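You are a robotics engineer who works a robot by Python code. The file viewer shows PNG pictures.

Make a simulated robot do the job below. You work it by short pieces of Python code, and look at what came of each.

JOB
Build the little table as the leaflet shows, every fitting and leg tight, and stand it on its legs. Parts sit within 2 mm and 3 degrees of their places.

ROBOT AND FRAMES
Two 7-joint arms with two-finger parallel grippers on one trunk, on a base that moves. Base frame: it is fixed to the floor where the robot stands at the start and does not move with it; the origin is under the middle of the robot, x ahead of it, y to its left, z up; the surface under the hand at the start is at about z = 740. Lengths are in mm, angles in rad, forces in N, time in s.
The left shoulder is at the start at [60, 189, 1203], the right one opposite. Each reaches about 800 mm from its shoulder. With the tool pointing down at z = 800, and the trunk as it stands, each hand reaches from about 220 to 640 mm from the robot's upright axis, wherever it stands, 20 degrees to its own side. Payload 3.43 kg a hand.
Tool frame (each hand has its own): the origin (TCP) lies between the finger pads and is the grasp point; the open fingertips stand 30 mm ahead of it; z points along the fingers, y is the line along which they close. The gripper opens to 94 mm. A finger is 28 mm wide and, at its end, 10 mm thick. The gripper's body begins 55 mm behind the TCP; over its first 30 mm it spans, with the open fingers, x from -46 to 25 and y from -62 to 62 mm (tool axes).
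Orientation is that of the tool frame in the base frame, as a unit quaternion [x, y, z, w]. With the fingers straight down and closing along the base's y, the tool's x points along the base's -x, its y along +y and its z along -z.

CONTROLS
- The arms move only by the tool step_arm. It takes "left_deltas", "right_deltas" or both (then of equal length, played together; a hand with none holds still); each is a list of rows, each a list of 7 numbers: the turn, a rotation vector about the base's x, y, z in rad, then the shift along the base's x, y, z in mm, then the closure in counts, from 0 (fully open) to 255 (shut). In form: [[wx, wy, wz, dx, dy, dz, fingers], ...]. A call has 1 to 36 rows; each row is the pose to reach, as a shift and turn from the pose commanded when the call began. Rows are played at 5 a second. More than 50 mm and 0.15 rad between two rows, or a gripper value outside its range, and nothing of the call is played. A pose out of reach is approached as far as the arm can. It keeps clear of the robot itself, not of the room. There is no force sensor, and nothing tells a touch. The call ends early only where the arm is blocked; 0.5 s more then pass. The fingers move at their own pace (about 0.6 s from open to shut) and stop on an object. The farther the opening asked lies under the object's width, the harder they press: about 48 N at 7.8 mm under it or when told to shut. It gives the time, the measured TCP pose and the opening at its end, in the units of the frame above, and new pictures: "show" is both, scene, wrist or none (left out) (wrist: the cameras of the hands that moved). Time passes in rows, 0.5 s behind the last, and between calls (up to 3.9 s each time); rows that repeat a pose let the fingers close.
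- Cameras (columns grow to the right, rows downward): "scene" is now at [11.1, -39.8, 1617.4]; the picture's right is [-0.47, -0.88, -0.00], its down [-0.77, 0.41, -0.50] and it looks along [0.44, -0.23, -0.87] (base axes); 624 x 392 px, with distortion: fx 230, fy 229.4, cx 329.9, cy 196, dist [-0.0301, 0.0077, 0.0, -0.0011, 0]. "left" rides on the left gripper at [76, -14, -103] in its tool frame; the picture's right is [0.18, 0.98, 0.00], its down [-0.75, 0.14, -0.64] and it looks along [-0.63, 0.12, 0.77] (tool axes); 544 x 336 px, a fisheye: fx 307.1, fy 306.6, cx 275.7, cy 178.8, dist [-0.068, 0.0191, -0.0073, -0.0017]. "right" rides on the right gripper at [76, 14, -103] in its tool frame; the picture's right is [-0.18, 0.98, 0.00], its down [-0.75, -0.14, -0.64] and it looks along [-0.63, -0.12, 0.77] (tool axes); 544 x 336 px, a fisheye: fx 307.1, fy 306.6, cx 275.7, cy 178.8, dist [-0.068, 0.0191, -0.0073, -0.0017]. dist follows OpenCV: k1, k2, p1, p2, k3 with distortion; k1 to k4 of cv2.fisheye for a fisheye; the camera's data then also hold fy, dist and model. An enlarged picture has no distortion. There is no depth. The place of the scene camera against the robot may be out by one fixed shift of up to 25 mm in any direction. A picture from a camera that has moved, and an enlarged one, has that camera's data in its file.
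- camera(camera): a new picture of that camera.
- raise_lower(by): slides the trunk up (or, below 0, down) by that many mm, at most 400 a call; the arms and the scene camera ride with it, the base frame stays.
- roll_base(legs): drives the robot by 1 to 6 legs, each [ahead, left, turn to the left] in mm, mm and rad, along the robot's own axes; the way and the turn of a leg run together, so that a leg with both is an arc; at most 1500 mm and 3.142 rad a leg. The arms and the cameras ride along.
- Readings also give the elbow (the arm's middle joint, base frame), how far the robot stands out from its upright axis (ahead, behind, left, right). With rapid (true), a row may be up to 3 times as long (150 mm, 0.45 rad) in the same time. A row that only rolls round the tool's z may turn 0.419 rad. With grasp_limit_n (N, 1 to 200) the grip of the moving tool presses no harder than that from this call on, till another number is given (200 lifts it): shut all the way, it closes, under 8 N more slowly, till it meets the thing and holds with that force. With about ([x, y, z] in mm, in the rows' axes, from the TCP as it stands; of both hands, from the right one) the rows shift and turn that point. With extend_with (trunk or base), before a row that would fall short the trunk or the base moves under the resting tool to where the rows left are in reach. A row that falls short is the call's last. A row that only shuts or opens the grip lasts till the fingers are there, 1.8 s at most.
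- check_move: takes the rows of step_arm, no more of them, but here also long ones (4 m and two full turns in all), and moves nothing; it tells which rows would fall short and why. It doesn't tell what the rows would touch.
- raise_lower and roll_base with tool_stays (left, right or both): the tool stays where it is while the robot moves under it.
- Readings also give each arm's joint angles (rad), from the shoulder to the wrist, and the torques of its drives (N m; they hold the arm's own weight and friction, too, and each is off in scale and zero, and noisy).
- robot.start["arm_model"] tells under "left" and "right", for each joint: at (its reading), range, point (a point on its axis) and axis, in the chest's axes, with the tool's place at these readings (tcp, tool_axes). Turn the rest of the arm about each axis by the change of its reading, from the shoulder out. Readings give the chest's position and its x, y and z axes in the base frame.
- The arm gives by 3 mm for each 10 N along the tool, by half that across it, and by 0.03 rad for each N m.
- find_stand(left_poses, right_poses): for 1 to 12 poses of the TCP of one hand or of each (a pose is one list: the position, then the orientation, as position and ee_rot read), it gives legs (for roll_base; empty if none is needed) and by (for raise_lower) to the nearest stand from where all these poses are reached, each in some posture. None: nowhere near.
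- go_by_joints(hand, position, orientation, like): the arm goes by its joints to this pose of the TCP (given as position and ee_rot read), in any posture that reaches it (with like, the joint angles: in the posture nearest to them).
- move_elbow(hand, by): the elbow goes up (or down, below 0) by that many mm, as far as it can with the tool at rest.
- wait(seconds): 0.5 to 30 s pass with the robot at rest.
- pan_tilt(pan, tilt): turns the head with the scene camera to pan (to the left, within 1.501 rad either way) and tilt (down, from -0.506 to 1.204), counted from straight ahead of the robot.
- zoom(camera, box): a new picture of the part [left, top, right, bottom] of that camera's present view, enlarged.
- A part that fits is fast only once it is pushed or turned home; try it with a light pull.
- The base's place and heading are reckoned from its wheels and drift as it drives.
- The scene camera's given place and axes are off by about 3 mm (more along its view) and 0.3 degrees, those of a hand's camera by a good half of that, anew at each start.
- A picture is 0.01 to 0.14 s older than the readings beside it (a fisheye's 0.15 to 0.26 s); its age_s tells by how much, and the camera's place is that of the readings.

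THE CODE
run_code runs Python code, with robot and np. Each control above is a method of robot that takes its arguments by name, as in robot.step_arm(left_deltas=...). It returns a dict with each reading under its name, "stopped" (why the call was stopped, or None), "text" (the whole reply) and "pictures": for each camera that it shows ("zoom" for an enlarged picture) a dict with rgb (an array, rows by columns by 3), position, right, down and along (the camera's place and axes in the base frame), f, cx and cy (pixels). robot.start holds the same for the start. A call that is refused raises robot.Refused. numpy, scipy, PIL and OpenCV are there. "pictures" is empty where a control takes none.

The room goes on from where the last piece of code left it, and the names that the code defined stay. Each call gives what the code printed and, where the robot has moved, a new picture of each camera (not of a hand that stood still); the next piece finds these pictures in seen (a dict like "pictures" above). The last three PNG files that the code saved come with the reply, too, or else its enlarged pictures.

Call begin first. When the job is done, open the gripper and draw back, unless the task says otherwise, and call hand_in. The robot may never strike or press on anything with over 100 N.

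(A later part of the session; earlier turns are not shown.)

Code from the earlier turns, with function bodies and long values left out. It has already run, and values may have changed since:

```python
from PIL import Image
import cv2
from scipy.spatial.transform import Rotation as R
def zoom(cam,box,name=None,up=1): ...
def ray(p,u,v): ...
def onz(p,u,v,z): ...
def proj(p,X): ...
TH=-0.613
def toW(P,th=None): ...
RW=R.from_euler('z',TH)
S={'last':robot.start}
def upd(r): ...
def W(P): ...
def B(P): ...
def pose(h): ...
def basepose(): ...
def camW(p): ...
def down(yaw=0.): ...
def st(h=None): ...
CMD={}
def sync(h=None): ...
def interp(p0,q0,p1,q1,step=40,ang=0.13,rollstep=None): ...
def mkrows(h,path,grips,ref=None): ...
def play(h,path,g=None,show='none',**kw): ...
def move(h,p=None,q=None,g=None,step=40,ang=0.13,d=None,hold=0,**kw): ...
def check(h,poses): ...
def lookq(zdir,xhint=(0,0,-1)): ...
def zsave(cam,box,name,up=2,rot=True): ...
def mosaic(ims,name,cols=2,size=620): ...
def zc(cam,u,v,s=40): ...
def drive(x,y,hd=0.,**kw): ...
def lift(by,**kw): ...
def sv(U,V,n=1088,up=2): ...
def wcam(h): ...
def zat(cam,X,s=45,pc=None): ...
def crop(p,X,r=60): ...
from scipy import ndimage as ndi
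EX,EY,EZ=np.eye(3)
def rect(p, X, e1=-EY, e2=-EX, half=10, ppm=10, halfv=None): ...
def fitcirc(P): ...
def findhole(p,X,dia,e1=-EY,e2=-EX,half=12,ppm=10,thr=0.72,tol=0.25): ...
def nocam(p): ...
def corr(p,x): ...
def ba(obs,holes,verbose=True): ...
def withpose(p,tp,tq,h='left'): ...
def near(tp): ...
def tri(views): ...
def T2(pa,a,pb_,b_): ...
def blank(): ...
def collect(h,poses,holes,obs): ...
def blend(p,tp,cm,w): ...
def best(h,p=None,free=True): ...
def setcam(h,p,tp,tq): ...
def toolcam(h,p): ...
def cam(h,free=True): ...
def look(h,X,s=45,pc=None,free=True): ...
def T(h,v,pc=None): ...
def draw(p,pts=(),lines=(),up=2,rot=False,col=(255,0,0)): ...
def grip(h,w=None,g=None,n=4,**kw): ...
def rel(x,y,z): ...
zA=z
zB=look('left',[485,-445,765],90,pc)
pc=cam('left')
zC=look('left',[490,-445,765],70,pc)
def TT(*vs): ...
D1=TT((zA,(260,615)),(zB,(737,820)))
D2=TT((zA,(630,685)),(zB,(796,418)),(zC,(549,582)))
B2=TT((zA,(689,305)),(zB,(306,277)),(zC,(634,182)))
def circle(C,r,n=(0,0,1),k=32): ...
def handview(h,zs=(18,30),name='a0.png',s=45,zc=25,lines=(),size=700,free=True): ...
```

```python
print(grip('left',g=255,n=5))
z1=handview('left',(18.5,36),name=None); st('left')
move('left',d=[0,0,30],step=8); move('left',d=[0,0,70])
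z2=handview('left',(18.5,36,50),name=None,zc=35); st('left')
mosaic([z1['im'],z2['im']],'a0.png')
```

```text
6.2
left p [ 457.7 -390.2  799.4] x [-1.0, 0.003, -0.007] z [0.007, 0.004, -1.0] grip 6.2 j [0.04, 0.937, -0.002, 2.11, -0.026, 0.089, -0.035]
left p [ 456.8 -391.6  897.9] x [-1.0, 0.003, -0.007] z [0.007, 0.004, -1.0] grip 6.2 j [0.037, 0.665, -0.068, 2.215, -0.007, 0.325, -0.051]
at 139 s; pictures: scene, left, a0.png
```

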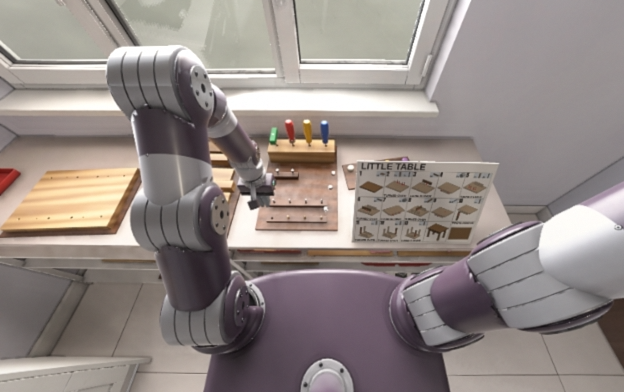

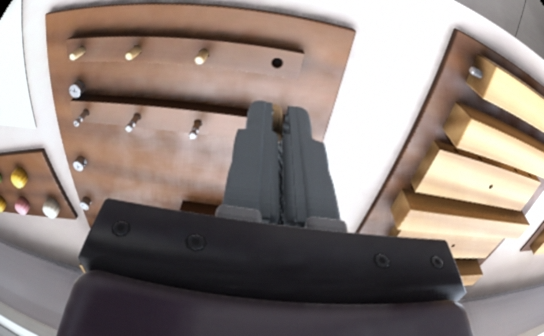

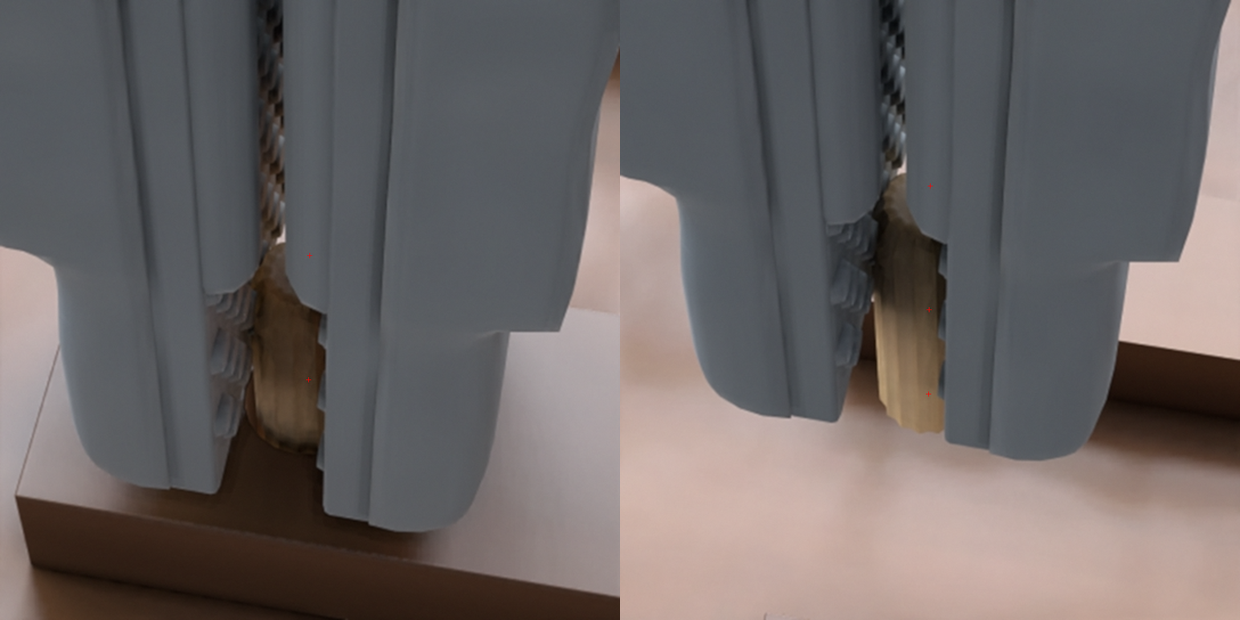

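```python
move('left',rel(400,200,930),down(0))
drive(80,50,0)
st()
ZB=771.2
def gethole(h,X,dia,s=45,half=20,pc=None,**kw):
    z=look(h,X,s,pc); f=findhole(z,X,dia,half=half,**kw)
    return (None if f is None else f[0]),z
move('left',[470,349,ZB+90],down(0),hold=2)
Hd,z=gethole('left',[447,349.5,ZB],7.8,s=70,half=25); print(Hd)
move('right',rel(300,-330,980),down(0))
qR=lookq([0.0,0.75,-0.66],(0,0,1))
print(check('right',[([440,100,950],down(0)),([445,170,880],qR)]))
draw(z,rot=True,up=1).save('a0.png')
```

```text
left p [467.6 264.5 930.8] x [-1.0, -0.002, -0.004] z [0.004, 0.008, -1.0] grip 6.2 j [0.024, 0.592, -0.101, 2.213, -0.007, 0.431, -0.038]
right p [ 229.6 -390.2  978.7] x [-0.635, 0.773, 0.003] z [-0.002, 0.002, -1.0] grip 94.0 j [1.248, 0.194, 0.148, 2.297, 0.0, 0.506, -0.344]
base [74.43, 60.178, 0.021] chest z 1110.2 out [448.0, 256.0, 255.0, 504.0] t 143.1 stopped None
[439.93 350.02 771.2 ]
every row is in reach
at 146 s; pictures: scene, right, left, a0.png
```

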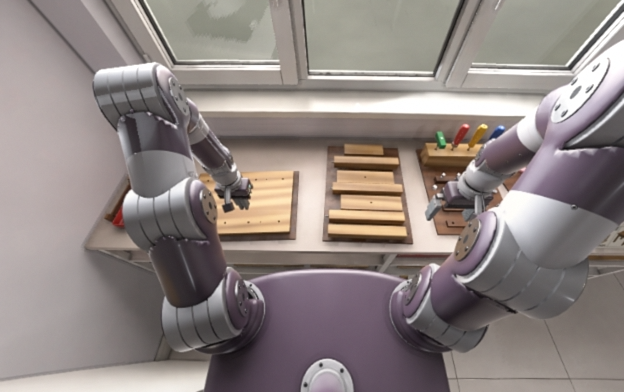

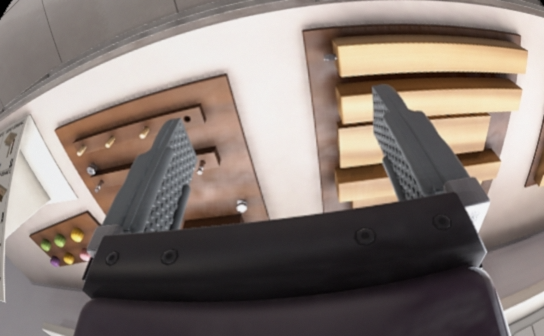

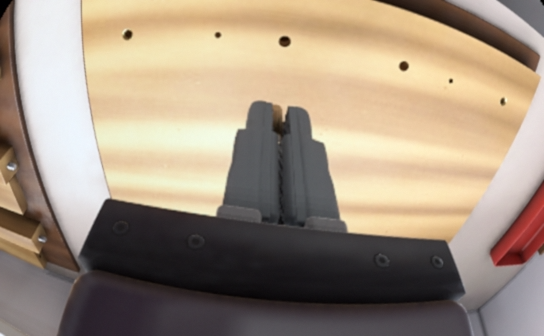

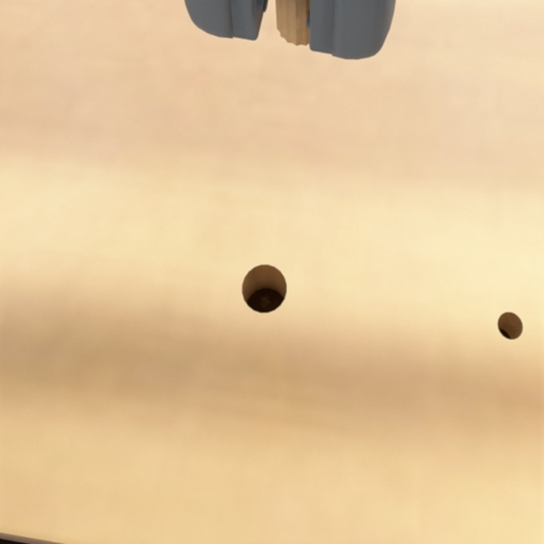

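```python
qS=R.from_euler('x',0.85)*down(1.57)
print(check('right',[([430,50,930],down(1.2)),([440,200,850],qS)]))
move('right',[430,20,930],down(1.2)); move('right',[440,150,880],qS); move('right',[440,210,835],qS)
move('left',[Hd[0]+20,Hd[1],ZB+65],hold=2)
Hd,z=gethole('left',Hd,7.8); print(Hd)
move('left',[Hd[0],Hd[1],ZB+62],step=10,hold=2)
st()
def side(X,s=45,name='a1.png',size=700,pts=(),lines=(),h='right'):
    z=look(h,X,s); im=draw(z,pts,lines,rot=True); z['im']=im
    if name: im.resize((size,size),Image.LANCZOS).save(name)
    return z
zs_=side(Hd+[0,0,15],size=1088)
```

```text
every row is in reach
[440.07 349.72 771.2 ]
left p [440.1 351.5 832.4] x [-1.0, -0.002, -0.001] z [0.001, -0.002, -1.0] grip 6.2 j [0.29, 0.798, 0.037, 2.159, 0.014, 0.148, -0.323]
right p [439.8 209.9 833.3] x [-0.003, -0.662, -0.75] z [0.0, 0.75, -0.662] grip 94.0 j [-0.522, 0.524, 1.021, 1.285, 1.829, 0.724, -2.733]
base [74.43, 60.178, 0.021] chest z 1109.2 out [436.0, 256.0, 332.0, 277.0] t 155.2 stopped None
at 155 s; pictures: scene, right, left, a1.png
```

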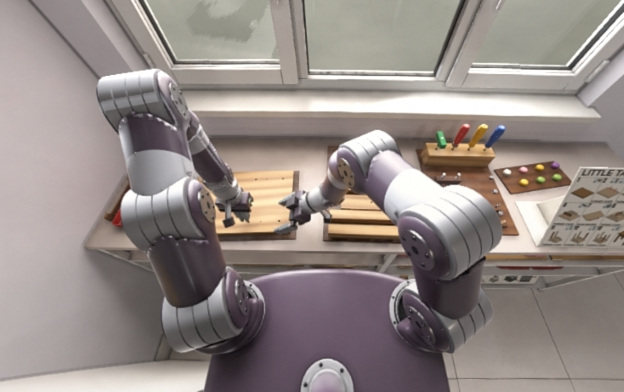

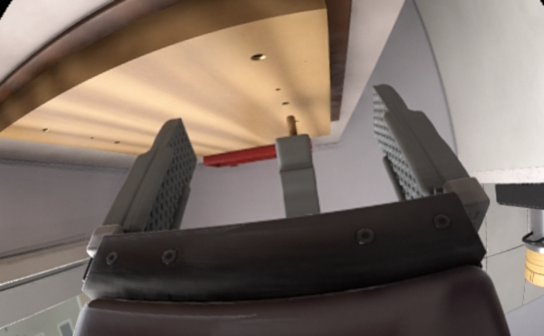

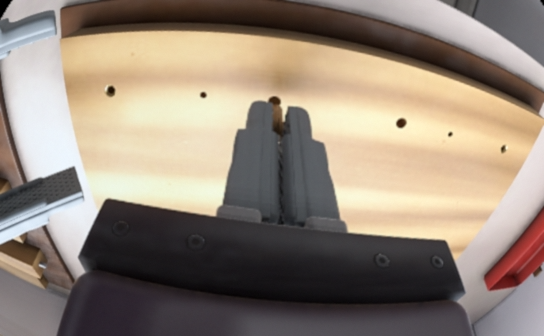

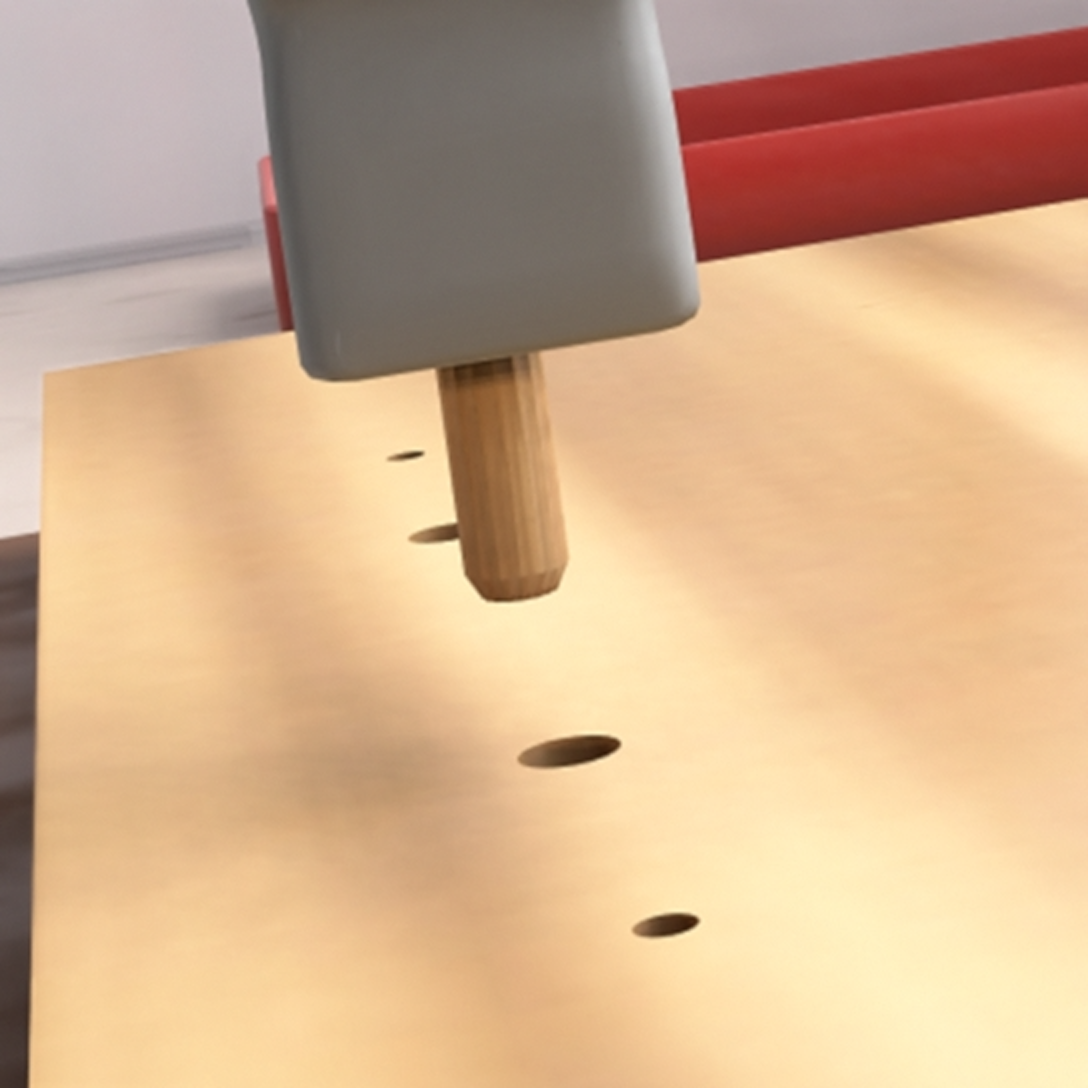

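```python
def gridimg(p,X,e1,e2,half=20,ppm=15,tick=5,halfv=None,label=None):
    halfv=halfv or half
    im=rect(p,X,e1,e2,half,ppm,halfv).copy(); n=im.shape[1]; m=im.shape[0]
    ov=im.copy()
    for k in range(-int(half//tick)*tick,int(half)+1,tick):
        c=int(round((k+half)*ppm-0.5)); cv2.line(ov,(c,0),(c,m),(255,0,0) if k==0 else (0,90,255),1); cv2.putText(im,str(k),(c+2,12),0,0.4,(0,0,200),1); cv2.putText(ov,str(k),(c+2,12),0,0.4,(0,0,200),1)
    for k in range(-int(halfv//tick)*tick,int(halfv)+1,tick):
        c=int(round((k+halfv)*ppm-0.5)); cv2.line(ov,(0,c),(n,c),(255,0,0) if k==0 else (0,90,255),1); cv2.putText(im,str(-k),(2,c-2),0,0.4,(0,0,200),1); cv2.putText(ov,str(-k),(2,c-2),0,0.4,(0,0,200),1)
    im=cv2.addWeighted(im,0.6,ov,0.4,0)
    if label: cv2.putText(im,label,(30,m-8),0,0.5,(255,0,0),1)
    return im
def onplane(p,uv,X,n):
    o,d=ray(p,*uv); n=np.array(n,float); return o+d*((np.array(X)-o)@n)/(d@n)
hR=onplane(zs_,sv(569,751),Hd,EY); print(hR,onplane(zs_,sv(519,588),Hd,EY)-hR)
zl=look('left',Hd+[0,0,8])
mosaic([gridimg(zs_,hR+[0,0,15],EX,-EZ,label='right: +X ->'),gridimg(zl,Hd+[0,0,15],-EY,-EZ,label='left: -Y ->')],'a0.png',size=600)
```

```text
[439.08 349.72 769.29] [-1.98  0.   12.85]
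at 155 s; pictures: a0.png
```

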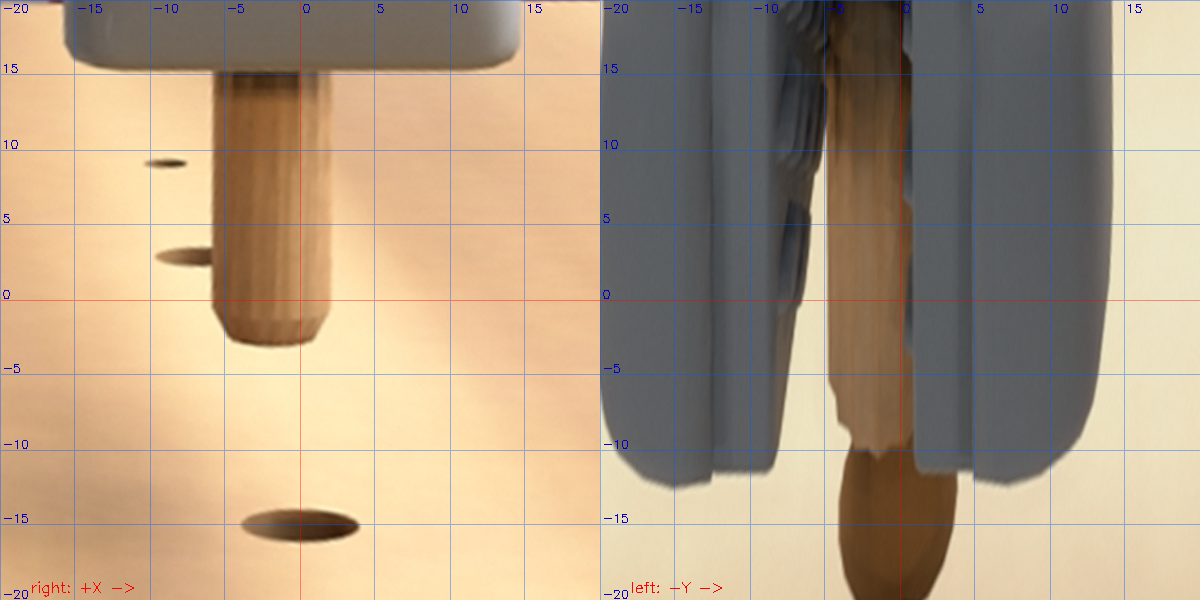

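```python
def two(hR,Hd,dz=8,half=12,name='a0.png',size=480):
    zr=look('right',hR+[0,0,dz]); zl=look('left',Hd+[0,0,dz],free=False)
    mosaic([gridimg(zr,hR+[0,0,dz],EX,-EZ,half,20,2,label='right: +X ->'),gridimg(zl,Hd+[0,0,dz],-EY,-EZ,half,20,2,label='left: -Y ->')],name,size=size)
    return zr,zl
move('left',d=[1.9,-0.6,-10.5],step=4,hold=2); st('left'); print(CMD['left'][0])
_=two(hR,Hd)
```

```text
left p [443.7 348.3 822.2] x [-1.0, -0.002, -0.001] z [0.001, -0.002, -1.0] grip 6.2 j [0.286, 0.829, 0.045, 2.136, 0.016, 0.129, -0.321]
[441.97 349.12 822.7 ]
at 157 s; pictures: scene, left, a0.png
```

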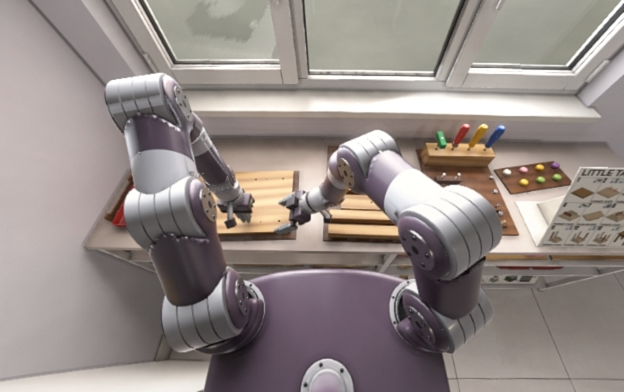

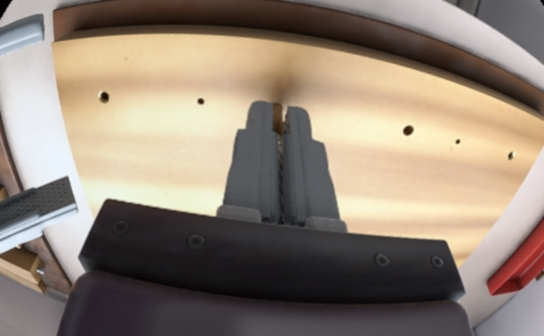

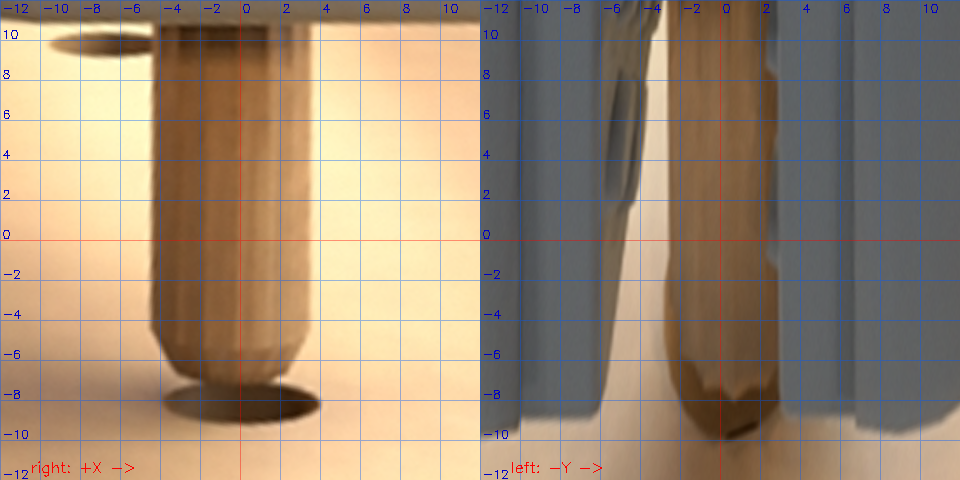

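```python
def push(h,dirv,total,step=2.,maxlag=8.,verbose=True,base=0.):
    dirv=np.array(dirv,float); dirv/=np.linalg.norm(dirv); out=[]
    n=int(np.ceil(total/step)); 
    for i in range(n):
        r=move(h,d=dirv*total/n)
        e=pose(h)[0]-CMD[h][0]; lag=-(e@dirv); out.append(lag)
        if verbose: print('cmd',CMD[h][0].round(1),'lag %.1f'%lag,'err',e.round(1),'rot',((pose(h)[1]*CMD[h][1].inv()).as_rotvec()*1000).round(0),'tq',r[h+'_joint torques'][:4],r[h+'_grip_width'])
        if r['stopped'] or lag-base>maxlag: break
    return out
move('left',d=[0.4,0,0])
push('left',[0,0,-1],14,maxlag=5)
_=two(hR,Hd)
```

```text
cmd [442.4 349.1 820.7] lag -0.5 err [-0.3  0.5 -0.5] rot [-2. -1.  2.] tq [-0.33, -10.05, -7.24, -1.23] 6.2
cmd [442.4 349.1 818.7] lag -0.5 err [-1.3  1.  -0.5] rot [-2. -1.  2.] tq [-0.36, -10.18, -7.04, -1.5] 6.2
cmd [442.4 349.1 816.7] lag 1.2 err [-0.4  1.3  1.2] rot [-1. -3.  2.] tq [-0.89, -8.84, -6.38, -1.17] 6.2
cmd [442.4 349.1 814.7] lag 1.4 err [0.2 0.2 1.4] rot [-0.  0.  2.] tq [-0.69, -8.54, -5.8, -0.91] 6.2
cmd [442.4 349.1 812.7] lag 2.1 err [0.1 0.9 2.1] rot [-0.  0.  2.] tq [-0.83, -7.66, -4.95, -0.95] 6.2
cmd [442.4 349.1 810.7] lag 4.0 err [-0.1  1.   4. ] rot [-0.  0.  2.] tq [-0.56, -7.26, -4.38, -1.07] 6.2
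cmd [442.4 349.1 808.7] lag 4.9 err [0.7 2.2 4.9] rot [-0.  0.  2.] tq [-0.13, -6.8, -3.61, 0.1] 6.2
at 161 s; pictures: scene, left, a0.png
```

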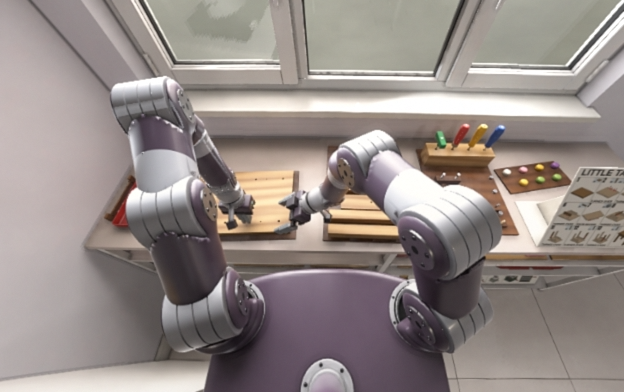

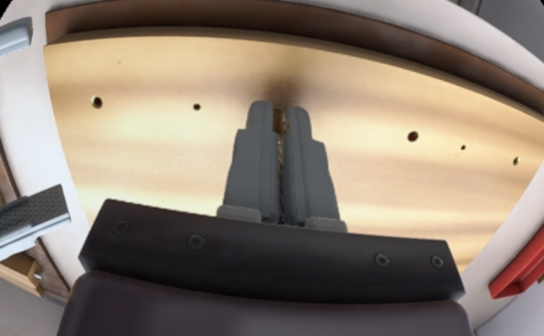

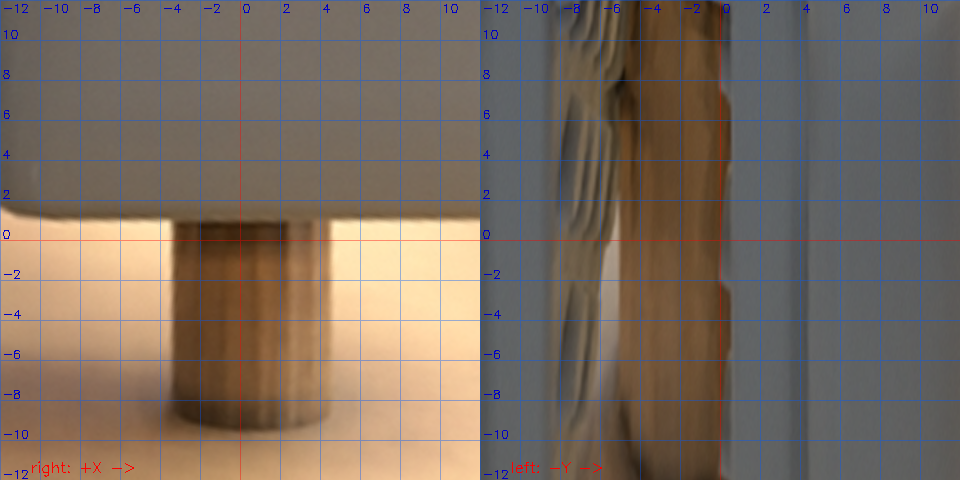

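```python
push('left',[0,0,-1],14,maxlag=13)
_=two(hR,Hd)
```

```text
cmd [442.4 349.1 806.7] lag 5.3 err [1.3 0.3 5.3] rot [-0.  0.  2.] tq [-0.76, -5.97, -3.37, -0.81] 6.2
cmd [442.4 349.1 804.7] lag 6.0 err [0.3 0.8 6. ] rot [-0.  0.  2.] tq [-0.86, -6.16, -3.38, -1.04] 6.2
cmd [442.4 349.1 802.7] lag 8.0 err [1.  1.4 8. ] rot [-0.  0.  2.] tq [-1.12, -5.79, -3.0, -0.97] 6.2
cmd [442.4 349.1 800.7] lag 9.3 err [-0.5  1.3  9.3] rot [-0.  0.  2.] tq [-1.2, -4.31, -2.57, -0.88] 6.2
cmd [442.4 349.1 798.7] lag 9.8 err [-0.5  1.4  9.8] rot [-0.  0.  2.] tq [-1.22, -4.48, -1.86, -0.6] 6.2
cmd [442.4 349.1 796.7] lag 9.3 err [0.4 0.9 9.3] rot [ 1. -2.  4.] tq [-1.0, -3.77, -1.36, -0.53] 6.2
cmd [442.4 349.1 794.7] lag 10.2 err [-0.4  0.9 10.2] rot [ 1. -2.  4.] tq [-1.39, -3.57, -1.51, -0.5] 6.1
at 164 s; pictures: scene, left, a0.png
```

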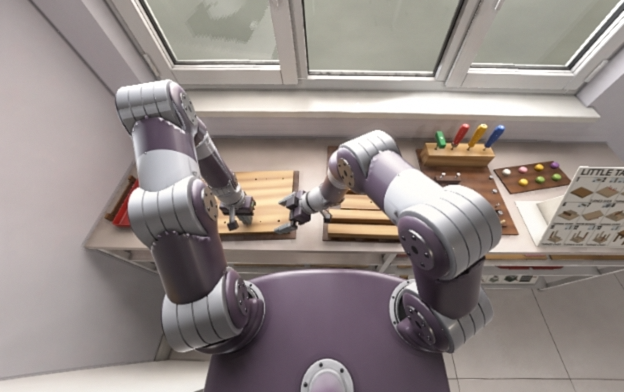

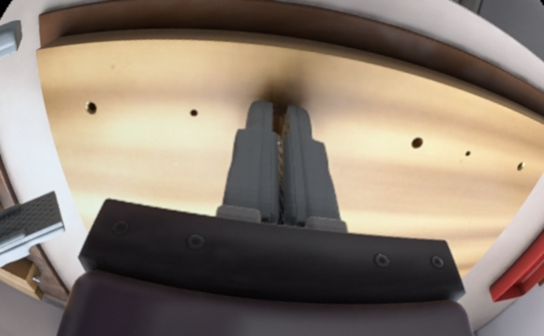

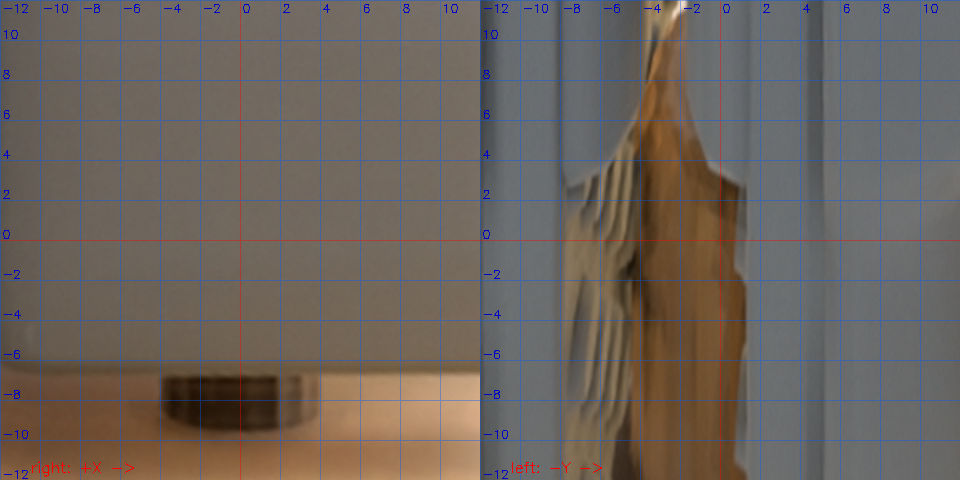

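```python
move('left',d=[0,0,10],step=3,hold=1); st('left')
grip('left',25)
move('left',d=[0,0,40],step=15,hold=1)
_=two(hR,Hd,dz=10)
```

```text
left p [441.4 350.  804.5] x [-1.0, -0.004, 0.001] z [-0.001, -0.003, -1.0] grip 6.1 j [0.286, 0.873, 0.068, 2.107, 0.01, 0.093, -0.316]
at 167 s; pictures: scene, left, a0.png
```

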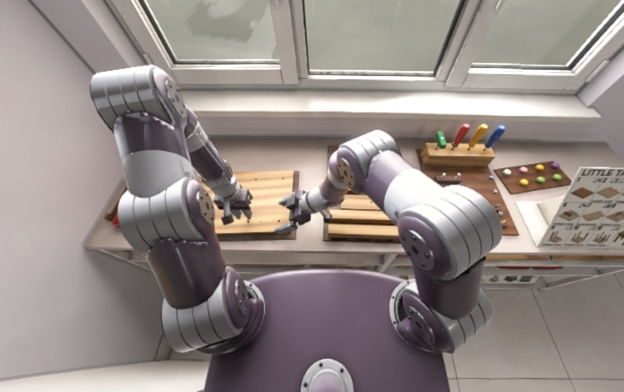

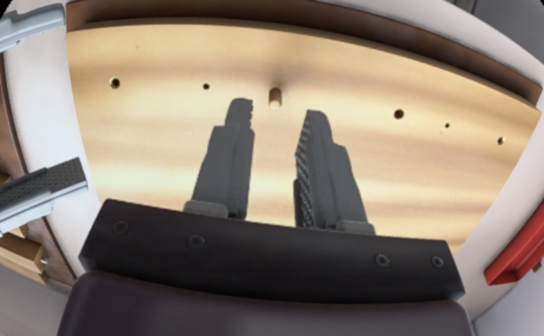

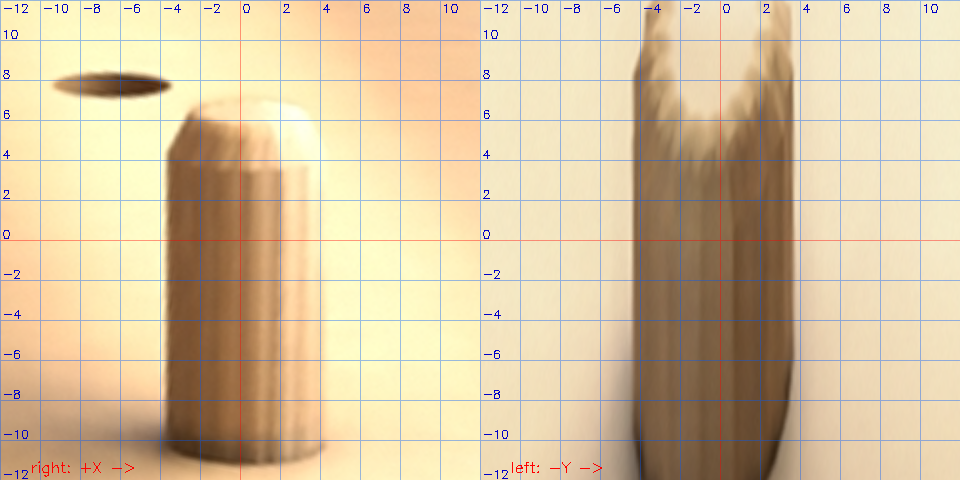

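```python
print(grip('left',g=255))
move('left',[Hd[0]+1,Hd[1]+3.0,ZB+16.7+30+3],step=10,hold=1)
push('left',[0,0,-1],21,step=3,maxlag=14.5)
zr=look('right',hR+[0,0,10]); a=gridimg(zr,hR+[0,0,10],EX,-EZ,12,20,2)
move('left',d=[0,0,45],step=10)
zr=look('right',hR+[0,0,10]); b_=gridimg(zr,hR+[0,0,10],EX,-EZ,12,20,2)
mosaic([a,b_],'a0.png',size=480)
```

```text
0.3
cmd [441.1 352.7 817.9] lag -0.7 err [ 0.1  1.  -0.7] rot [-5.  3.  4.] tq [-0.25, -10.37, -7.03, -1.49] 0.3
cmd [441.1 352.7 814.9] lag 2.2 err [0.1 1.  2.2] rot [-5.  3.  4.] tq [-1.63, -8.4, -6.43, -1.95] 0.3
cmd [441.1 352.7 811.9] lag 5.1 err [0.1 1.  5.1] rot [-3.  1.  4.] tq [-1.21, -6.66, -4.74, -1.53] 0.3
cmd [441.1 352.7 808.9] lag 7.9 err [-0.   0.9  7.9] rot [-4. -1.  4.] tq [-1.16, -4.97, -2.96, -1.18] 0.3
cmd [441.1 352.7 805.9] lag 10.8 err [-0.7  0.5 10.8] rot [-1. -3.  1.] tq [-1.57, -3.5, -1.44, -1.13] 0.3
cmd [441.1 352.7 802.9] lag 11.4 err [ 0.4  1.2 11.4] rot [-1. -3.  1.] tq [-2.16, -2.05, -0.71, -0.93] 0.3
cmd [441.1 352.7 799.9] lag 13.9 err [ 0.3  1.1 13.9] rot [-1. -4.  1.] tq [-2.14, -0.6, 0.7, -0.56] 0.3
at 174 s; pictures: scene, left, a0.png
```

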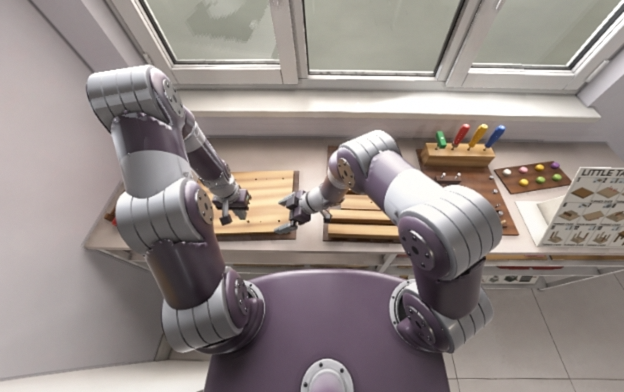

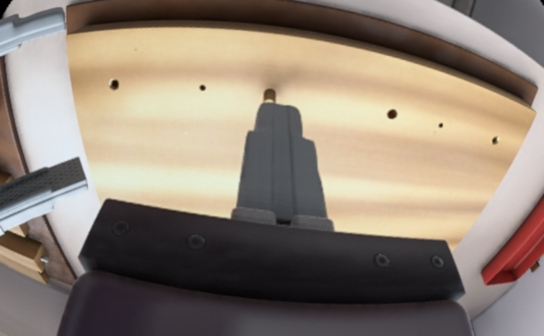

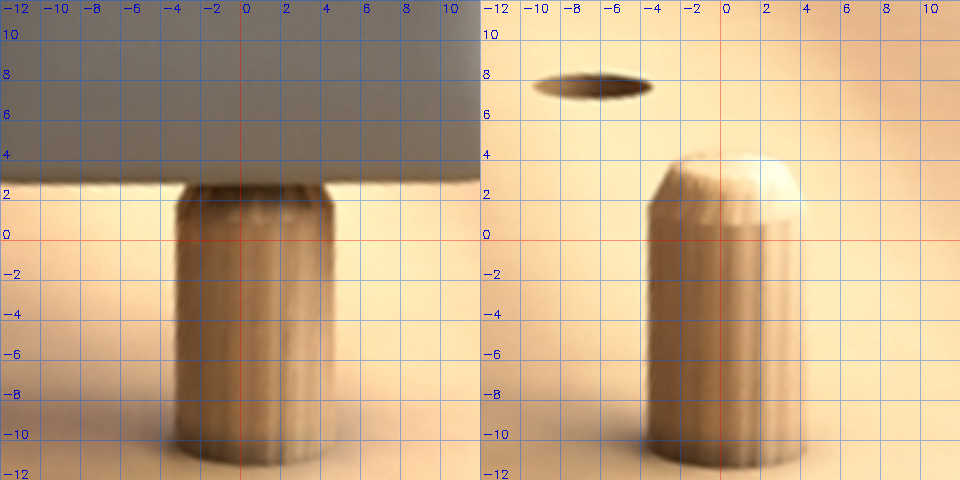

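```python
move('left',[Hd[0]+1,Hd[1]+3.0,ZB+14+30-8],step=10,hold=1)
push('left',[0,0,-1],12,step=3,maxlag=17.5)
move('left',d=[0,0,45],step=10)
zr=look('right',hR+[0,0,10]); b_=gridimg(zr,hR+[0,0,10],EX,-EZ,12,20,2)
move('left',[440,433,ZB+70],hold=2)
H2,z=gethole('left',Hd+[-4,84,0],7.8); print(H2)
# depth of the hole from the bottom's outline
mosaic([b_,np.array(draw(z,lines=[circle(H2-[0,0,dd],3.9) for dd in (0,16)],rot=True).crop((394,394,694,694)))],'a0.png',size=480)
```

```text
cmd [441.1 352.7 804.2] lag 11.0 err [-1.1  0.7 11. ] rot [-1. -4.  2.] tq [-1.5, -2.53, -0.9, -0.67] 0.3
cmd [441.1 352.7 801.2] lag 14.0 err [-1.2  0.6 14. ] rot [ 1. -4.  4.] tq [-1.77, -0.83, 0.35, -0.3] 0.3
cmd [441.1 352.7 798.2] lag 17.0 err [-1.2  0.5 17. ] rot [-0. -6.  2.] tq [-2.12, 0.56, 2.25, -0.42] 0.3
STOPPED stopped in row 1 (left hand): the arm was blocked; the commanded pose is now the measured one
cmd [442.8 353.1 814. ] lag -0.0 err [0. 0. 0.] rot [0. 0. 0.] tq [-0.59, -9.07, -6.97, -1.73] 0.4
[438.   433.88 771.2 ]
at 180 s; pictures: scene, left, a0.png
```

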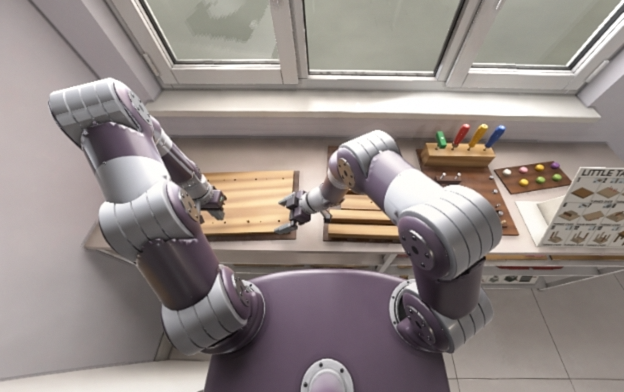

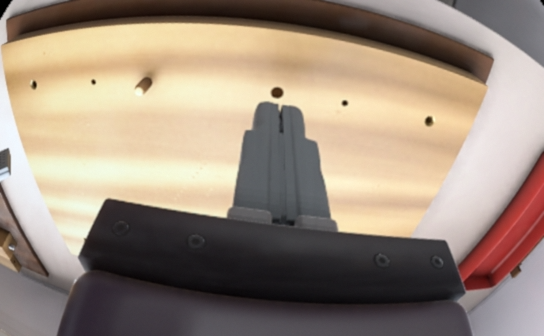

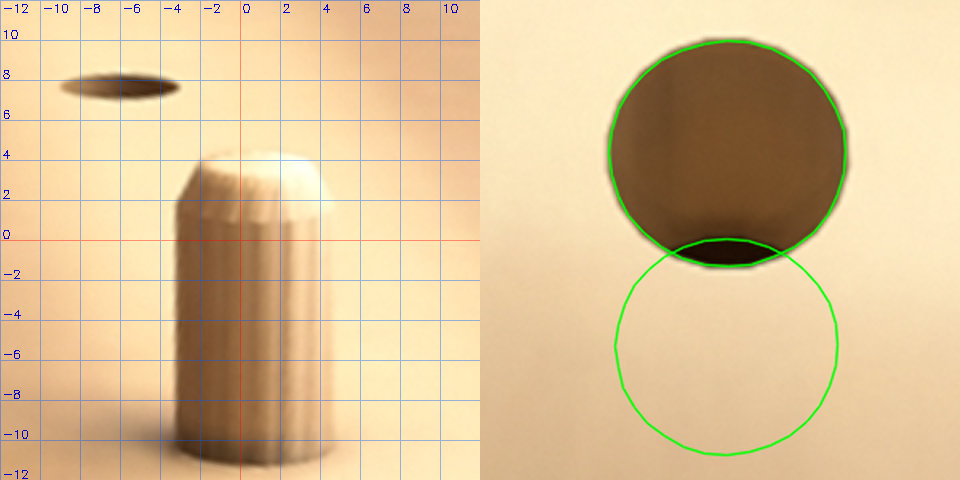

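```python
OFF=np.zeros(3)
def WP(P): return RW.inv().apply(np.array(P,float))+OFF
def pose(h):
    r=S['last']; return WP(r[h+'_position']), RW.inv()*R.from_quat(r[h+'_ee_rot'])
def basepose():
    x,y,t=S['last']['robot x, y, heading']; w=WP([x,y,0]); return np.array([w[0],w[1],t-TH])
def camW(p):
    q=dict(p); q['position']=WP(p['position'])
    for k in ('right','down','along'): q[k]=W(p[k])
    return q
def reanchor(obs,true):
    global TH,RW,OFF
    o=np.array(obs,float)[:,:2]; t=np.array(true,float)[:,:2]; a=0.
    if len(o)>1:
        oc=o-o.mean(0); tc_=t-t.mean(0); a=np.arctan2((oc[:,0]*tc_[:,1]-oc[:,1]*tc_[:,0]).sum(),(oc*tc_).sum())
    Ra=R.from_euler('z',a); sh=np.r_[t.mean(0),0]-Ra.apply(np.r_[o.mean(0),0])
    TH-=a; RW=R.from_euler('z',TH); OFF=Ra.apply(OFF)+sh
    for h in CMD: CMD[h]=(Ra.apply(CMD[h][0])+sh,Ra*CMD[h][1])
    print('reanchor: angle %.4f'%a,'shift',(t.mean(0)-o.mean(0)).round(1),'res',np.abs(Ra.apply(np.c_[o,np.zeros(len(o))])[:,:2]+sh[:2]-t).max().round(2),'base',basepose().round(3))
# board model: centre of near row and direction along it (to the left)
BD=dict(c=np.array([445.2,391.5,ZB]),a=0.042)
def bh(s,row=0,z=0):
    Ra=R.from_euler('z',BD['a']); return BD['c']+Ra.apply([row*190.,s,z])
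pc=cam('left')
hs=[gethole('left',Hd+[-2+0.0246*-s,42+s,0],d,pc=pc)[0] for s,d in ((-85,4.2),(42,7.8),(85,4.2))]
print(hs,np.linalg.norm(hs[2]-hs[0]),np.linalg.norm(hs[2]-hs[1]))
SB=np.linalg.norm(hs[2]-hs[0])/2; SD=SB-np.linalg.norm(hs[2]-hs[1]); print(SB,SD)
reanchor(hs,[bh(-SB),bh(SD),bh(SB)])
def park_right():
    p,q=CMD['right']
    if p[1]>basepose()[1]-50:
        move('right',d=[0,-50,60]); move('right',rel(355,-40,940),down(1.2))
    move('right',rel(300,-330,980),down(0)); move('right',rel(170,-440,980),down(-0.7))
def side_right(X):
    move('right',rel(300,-330,980),down(0)); move('right',rel(355,-40,940),down(1.2))
    move('right',[X[0],min(X[1]-190,200),885],qS); move('right',[X[0],min(X[1]-140,260),835],qS)
def carry(): move('left',d=[0,0,max(0,900-CMD['left'][0][2])]); move('left',rel(400,200,930),down(0))
carry(); park_right(); drive(60,-600,0)
move('left',[470,-430,860],down(0),g=0,hold=2)
pc=cam('left'); z=look('left',[457,-450,770],120,pc)
print(gethole('left',[457,-389.3,762],9.4,pc=pc,thr=0.6)[0])
Image.fromarray(gridimg(pc,[490,-470,779.5],-EY,-EX,110,5,10,halfv=50)).save('a0.png')
```

```text
[array([444.27, 306.36, 771.2 ]), array([437.97, 433.82, 771.2 ]), array([435.86, 477.14, 771.2 ])] 170.9915374552201 43.37350124103664
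85.49576872761006 42.12226748657341
reanchor: angle -0.0072 shift [ 5.2 -0.2] res 0.02 base [77.19 62.57  0.01]
[ 456.11 -385.41  762.  ]
at 195 s; pictures: scene, right, left, a0.png
```

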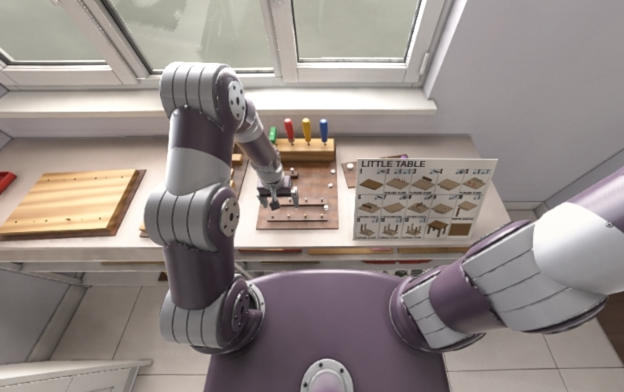

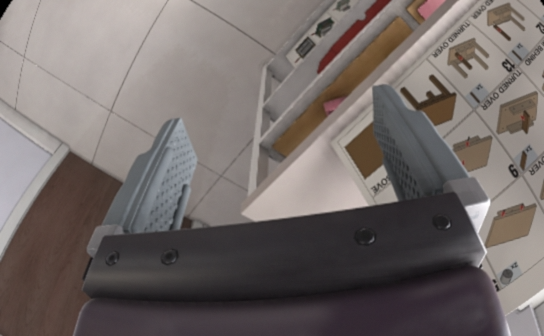

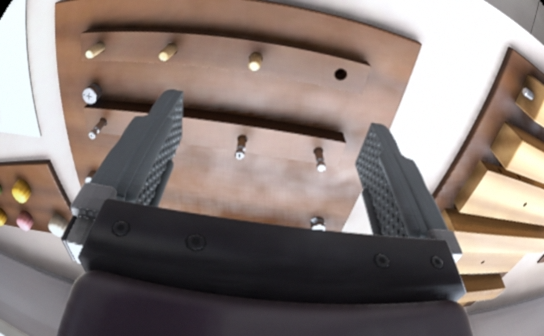

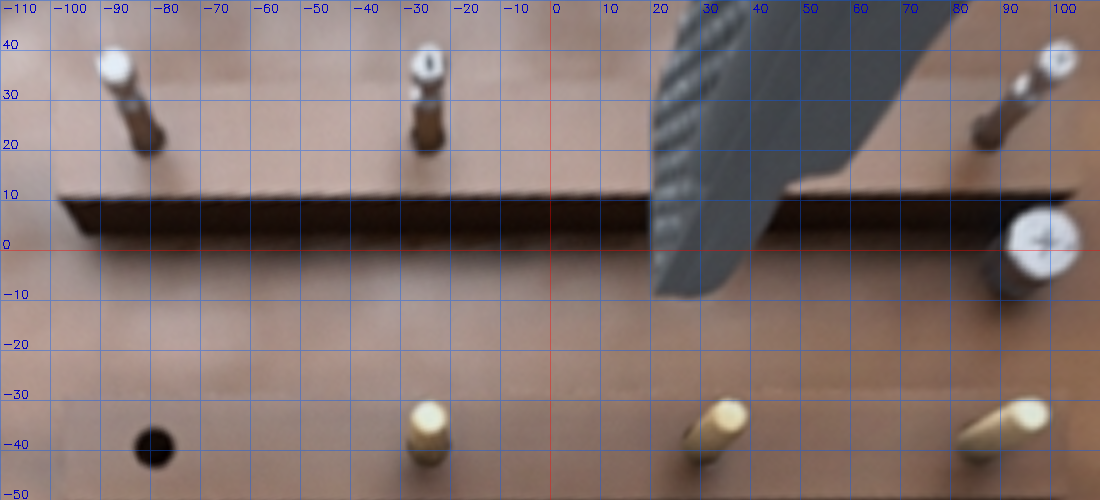

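```python
def findtop(h,X,dia,half=10,pc=None,ppm=10,ch=2):
    z=look(h,X,45,pc); im=rect(z,X,half=half,ppm=ppm); g=ndi.gaussian_filter(im[...,ch].astype(float),1.5)
    yy,xx=np.mgrid[-dia*ppm*0.7:dia*ppm*0.7+1,-dia*ppm*0.7:dia*ppm*0.7+1]; rr=np.hypot(xx,yy)/ppm
    k=(rr<dia/2)*1.; k/=k.sum(); k2=((rr>dia/2)&(rr<dia*0.68))*1.; k2/=k2.sum()
    sc=cv2.filter2D(g,-1,k-k2); i,j=np.unravel_index(sc.argmax(),sc.shape)
    P=np.array(X,float)+((j+0.5)/ppm-half)*-EY+((i+0.5)/ppm-half)*-EX
    im=im.copy(); cv2.circle(im,(int(j),int(i)),int(dia*ppm/2),(255,0,0),1)
    return P,im
def pick_dowel(X):
    move('left',[X[0]+5,X[1],X[2]+55],down(0),g=(94-26)/94*255,hold=2)
    P,im=findtop('left',X,6.0); print('top',P)
    move('left',[P[0],P[1],P[2]+40],step=15); move('left',[P[0],P[1],797],step=15,hold=2)
    z=handview('left',(17.5,),name=None)
    w=grip('left',g=255,n=5); print('width',w)
    move('left',d=[0,0,30],step=8); move('left',d=[0,0,70])
    return im,z['im']
def at_board(s,dia,others):
    carry(); drive(80,50,0)
    X=bh(s); move('left',[X[0]+25,X[1],ZB+95],down(0),hold=2)
    pc=cam('left'); ob=[];tr=[]
    for ss,dd in [(s,dia)]+others:
        sh=ob[0]-tr[0] if ob else 0
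        f=gethole('left',bh(ss)+sh,dd,s=60,half=20,pc=pc)[0]
        if f is not None: ob.append(f); tr.append(bh(ss))
    print(len(ob),'holes'); reanchor(ob,tr)
    side_right(X)
def hover(s,dia,tipz,gap=10):
    X=bh(s); move('left',[X[0]+18,X[1],ZB+tipz+gap+3],down(0),hold=2)
    Hd,z=gethole('left',X,dia)
    zr=look('right',Hd); f=findhole(zr,Hd,dia,half=25,tol=0.4)
    hR=None
    if f is not None: hR=onplane(zr,proj(zr,f[0])[0],Hd,EY)
    move('left',[Hd[0],Hd[1],ZB+tipz+gap],step=10,hold=2)
    print('hole',Hd,'right sees',hR)
    return Hd,hR
i1,i2=pick_dowel([456.5,-445.5,779.5])
mosaic([i1,i2],'a1.png',size=300)
at_board(SD,7.8,[(SB,4.2),(-SB,4.2)])
Hd,hR=hover(SD,7.8,48,6)
_=two(hR if hR is not None else Hd,Hd)
```

```text
top [ 455.65 -446.25  779.5 ]
width 6.0
3 holes
reanchor: angle -0.0104 shift [6.5 1. ] res 0.49 base [81.09 57.39 -0.01]
hole [442.91 434.43 771.2 ] right sees [441.25 434.43 767.92]
at 217 s; pictures: scene, right, left, a1.png, a0.png
```

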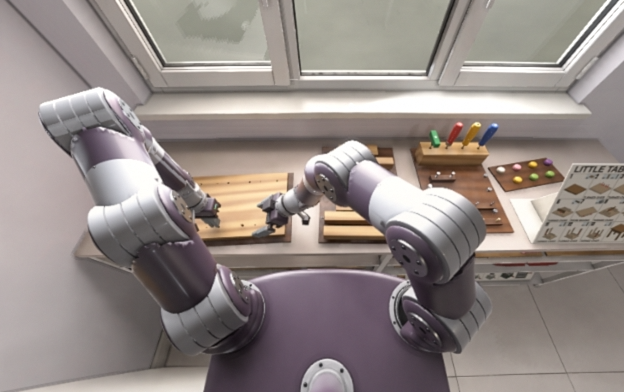

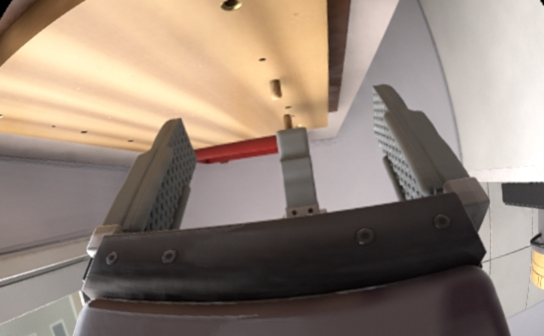

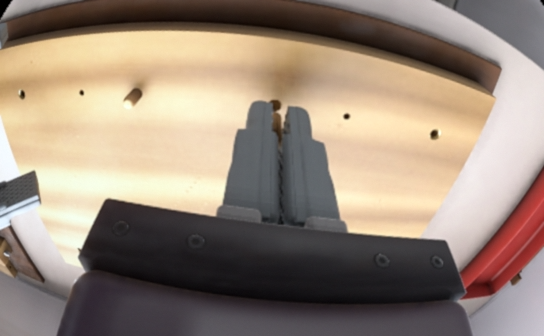

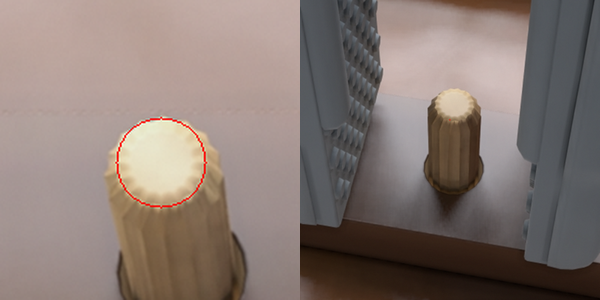

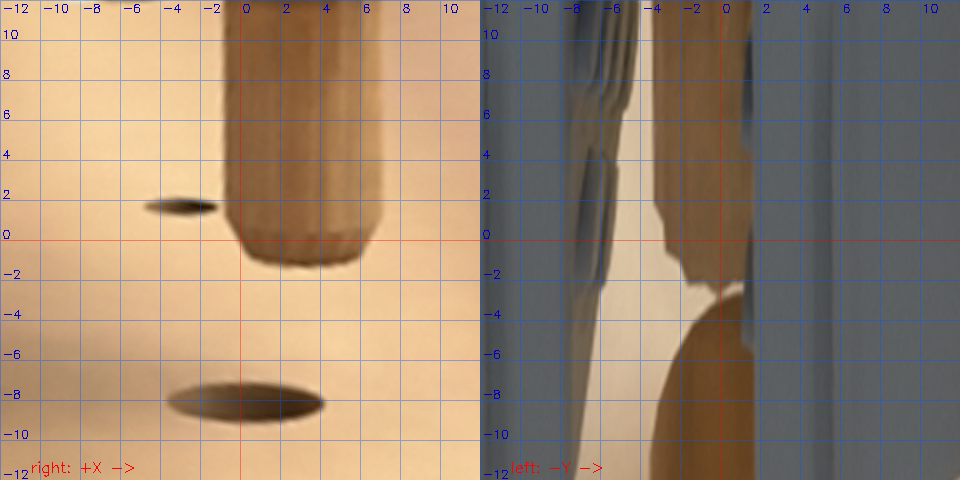

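```python
move('left',d=[-2.8,0.1,-4.8],step=4,hold=2); st('left'); print(CMD['left'][0])
_=two(hR,Hd)
```

```text
left p [439.9 436.1 818.2] x [-1.0, -0.001, -0.004] z [0.004, -0.005, -1.0] grip 6.0 j [0.59, 0.763, 0.213, 1.955, 0.019, 0.211, -0.595]
[440.11 434.53 820.4 ]
at 218 s; pictures: scene, left, a0.png
```

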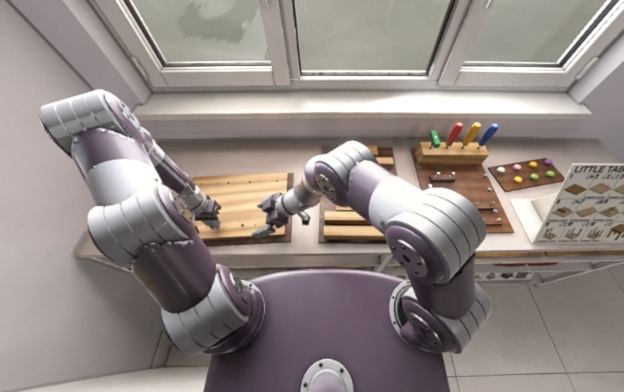

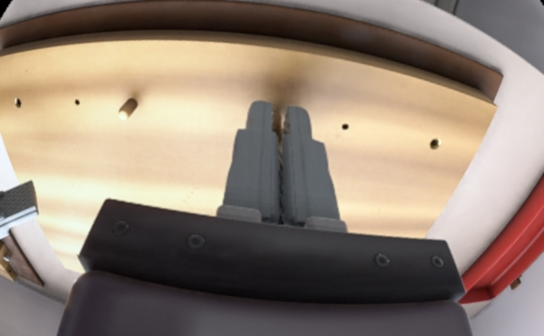

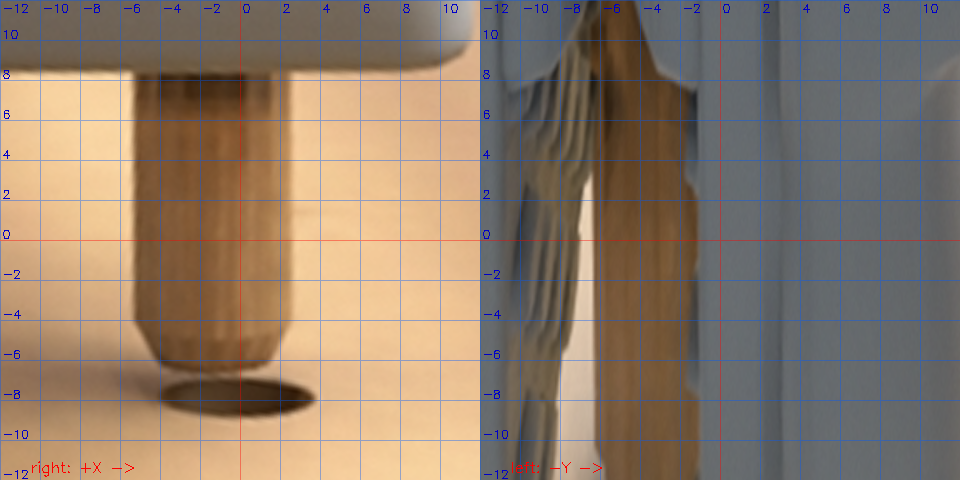

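```python
def yerr(s,others,h='left',free=True):
    # where the tool's axis meets the board, relative to hole s, judged by other holes in the same picture
    pc=cam(h,free); e=[]
    for ss,dd in others:
        z=look(h,bh(ss),45,pc)
        if z is None: continue
        f=findhole(z,bh(ss),dd,half=10)
        if f is not None: e.append(f[0]-bh(ss))
    tp,tq=pc['tool']; zz=tq.apply([0,0,1]); P=tp+zz*(ZB-tp[2])/zz[2]
    out=P-np.mean(e,0)-bh(s); print('tool axis - hole',out[:2].round(2),len(e),np.array(e)[:,:2].round(1).tolist()); return out
e=yerr(SD,[(SB,4.2)])
move('left',d=[1.1,-e[1],0],hold=2)
e=yerr(SD,[(SB,4.2)])
def one(hR,dz=6,half=10,name='a0.png',size=400):
    zr=look('right',hR+[0,0,dz]); im=gridimg(zr,hR+[0,0,dz],EX,-EZ,half,20,2,label='right: +X ->')
    if name: Image.fromarray(im).resize((size,size)).save(name)
    return im
_=one(hR)
```

```text
tool axis - hole [-3.45  1.46] 1 [[-0.3, 0.3]]
tool axis - hole [-2.51 -0.12] 1 [[0.8, 0.3]]
at 219 s; pictures: scene, a0.png
```

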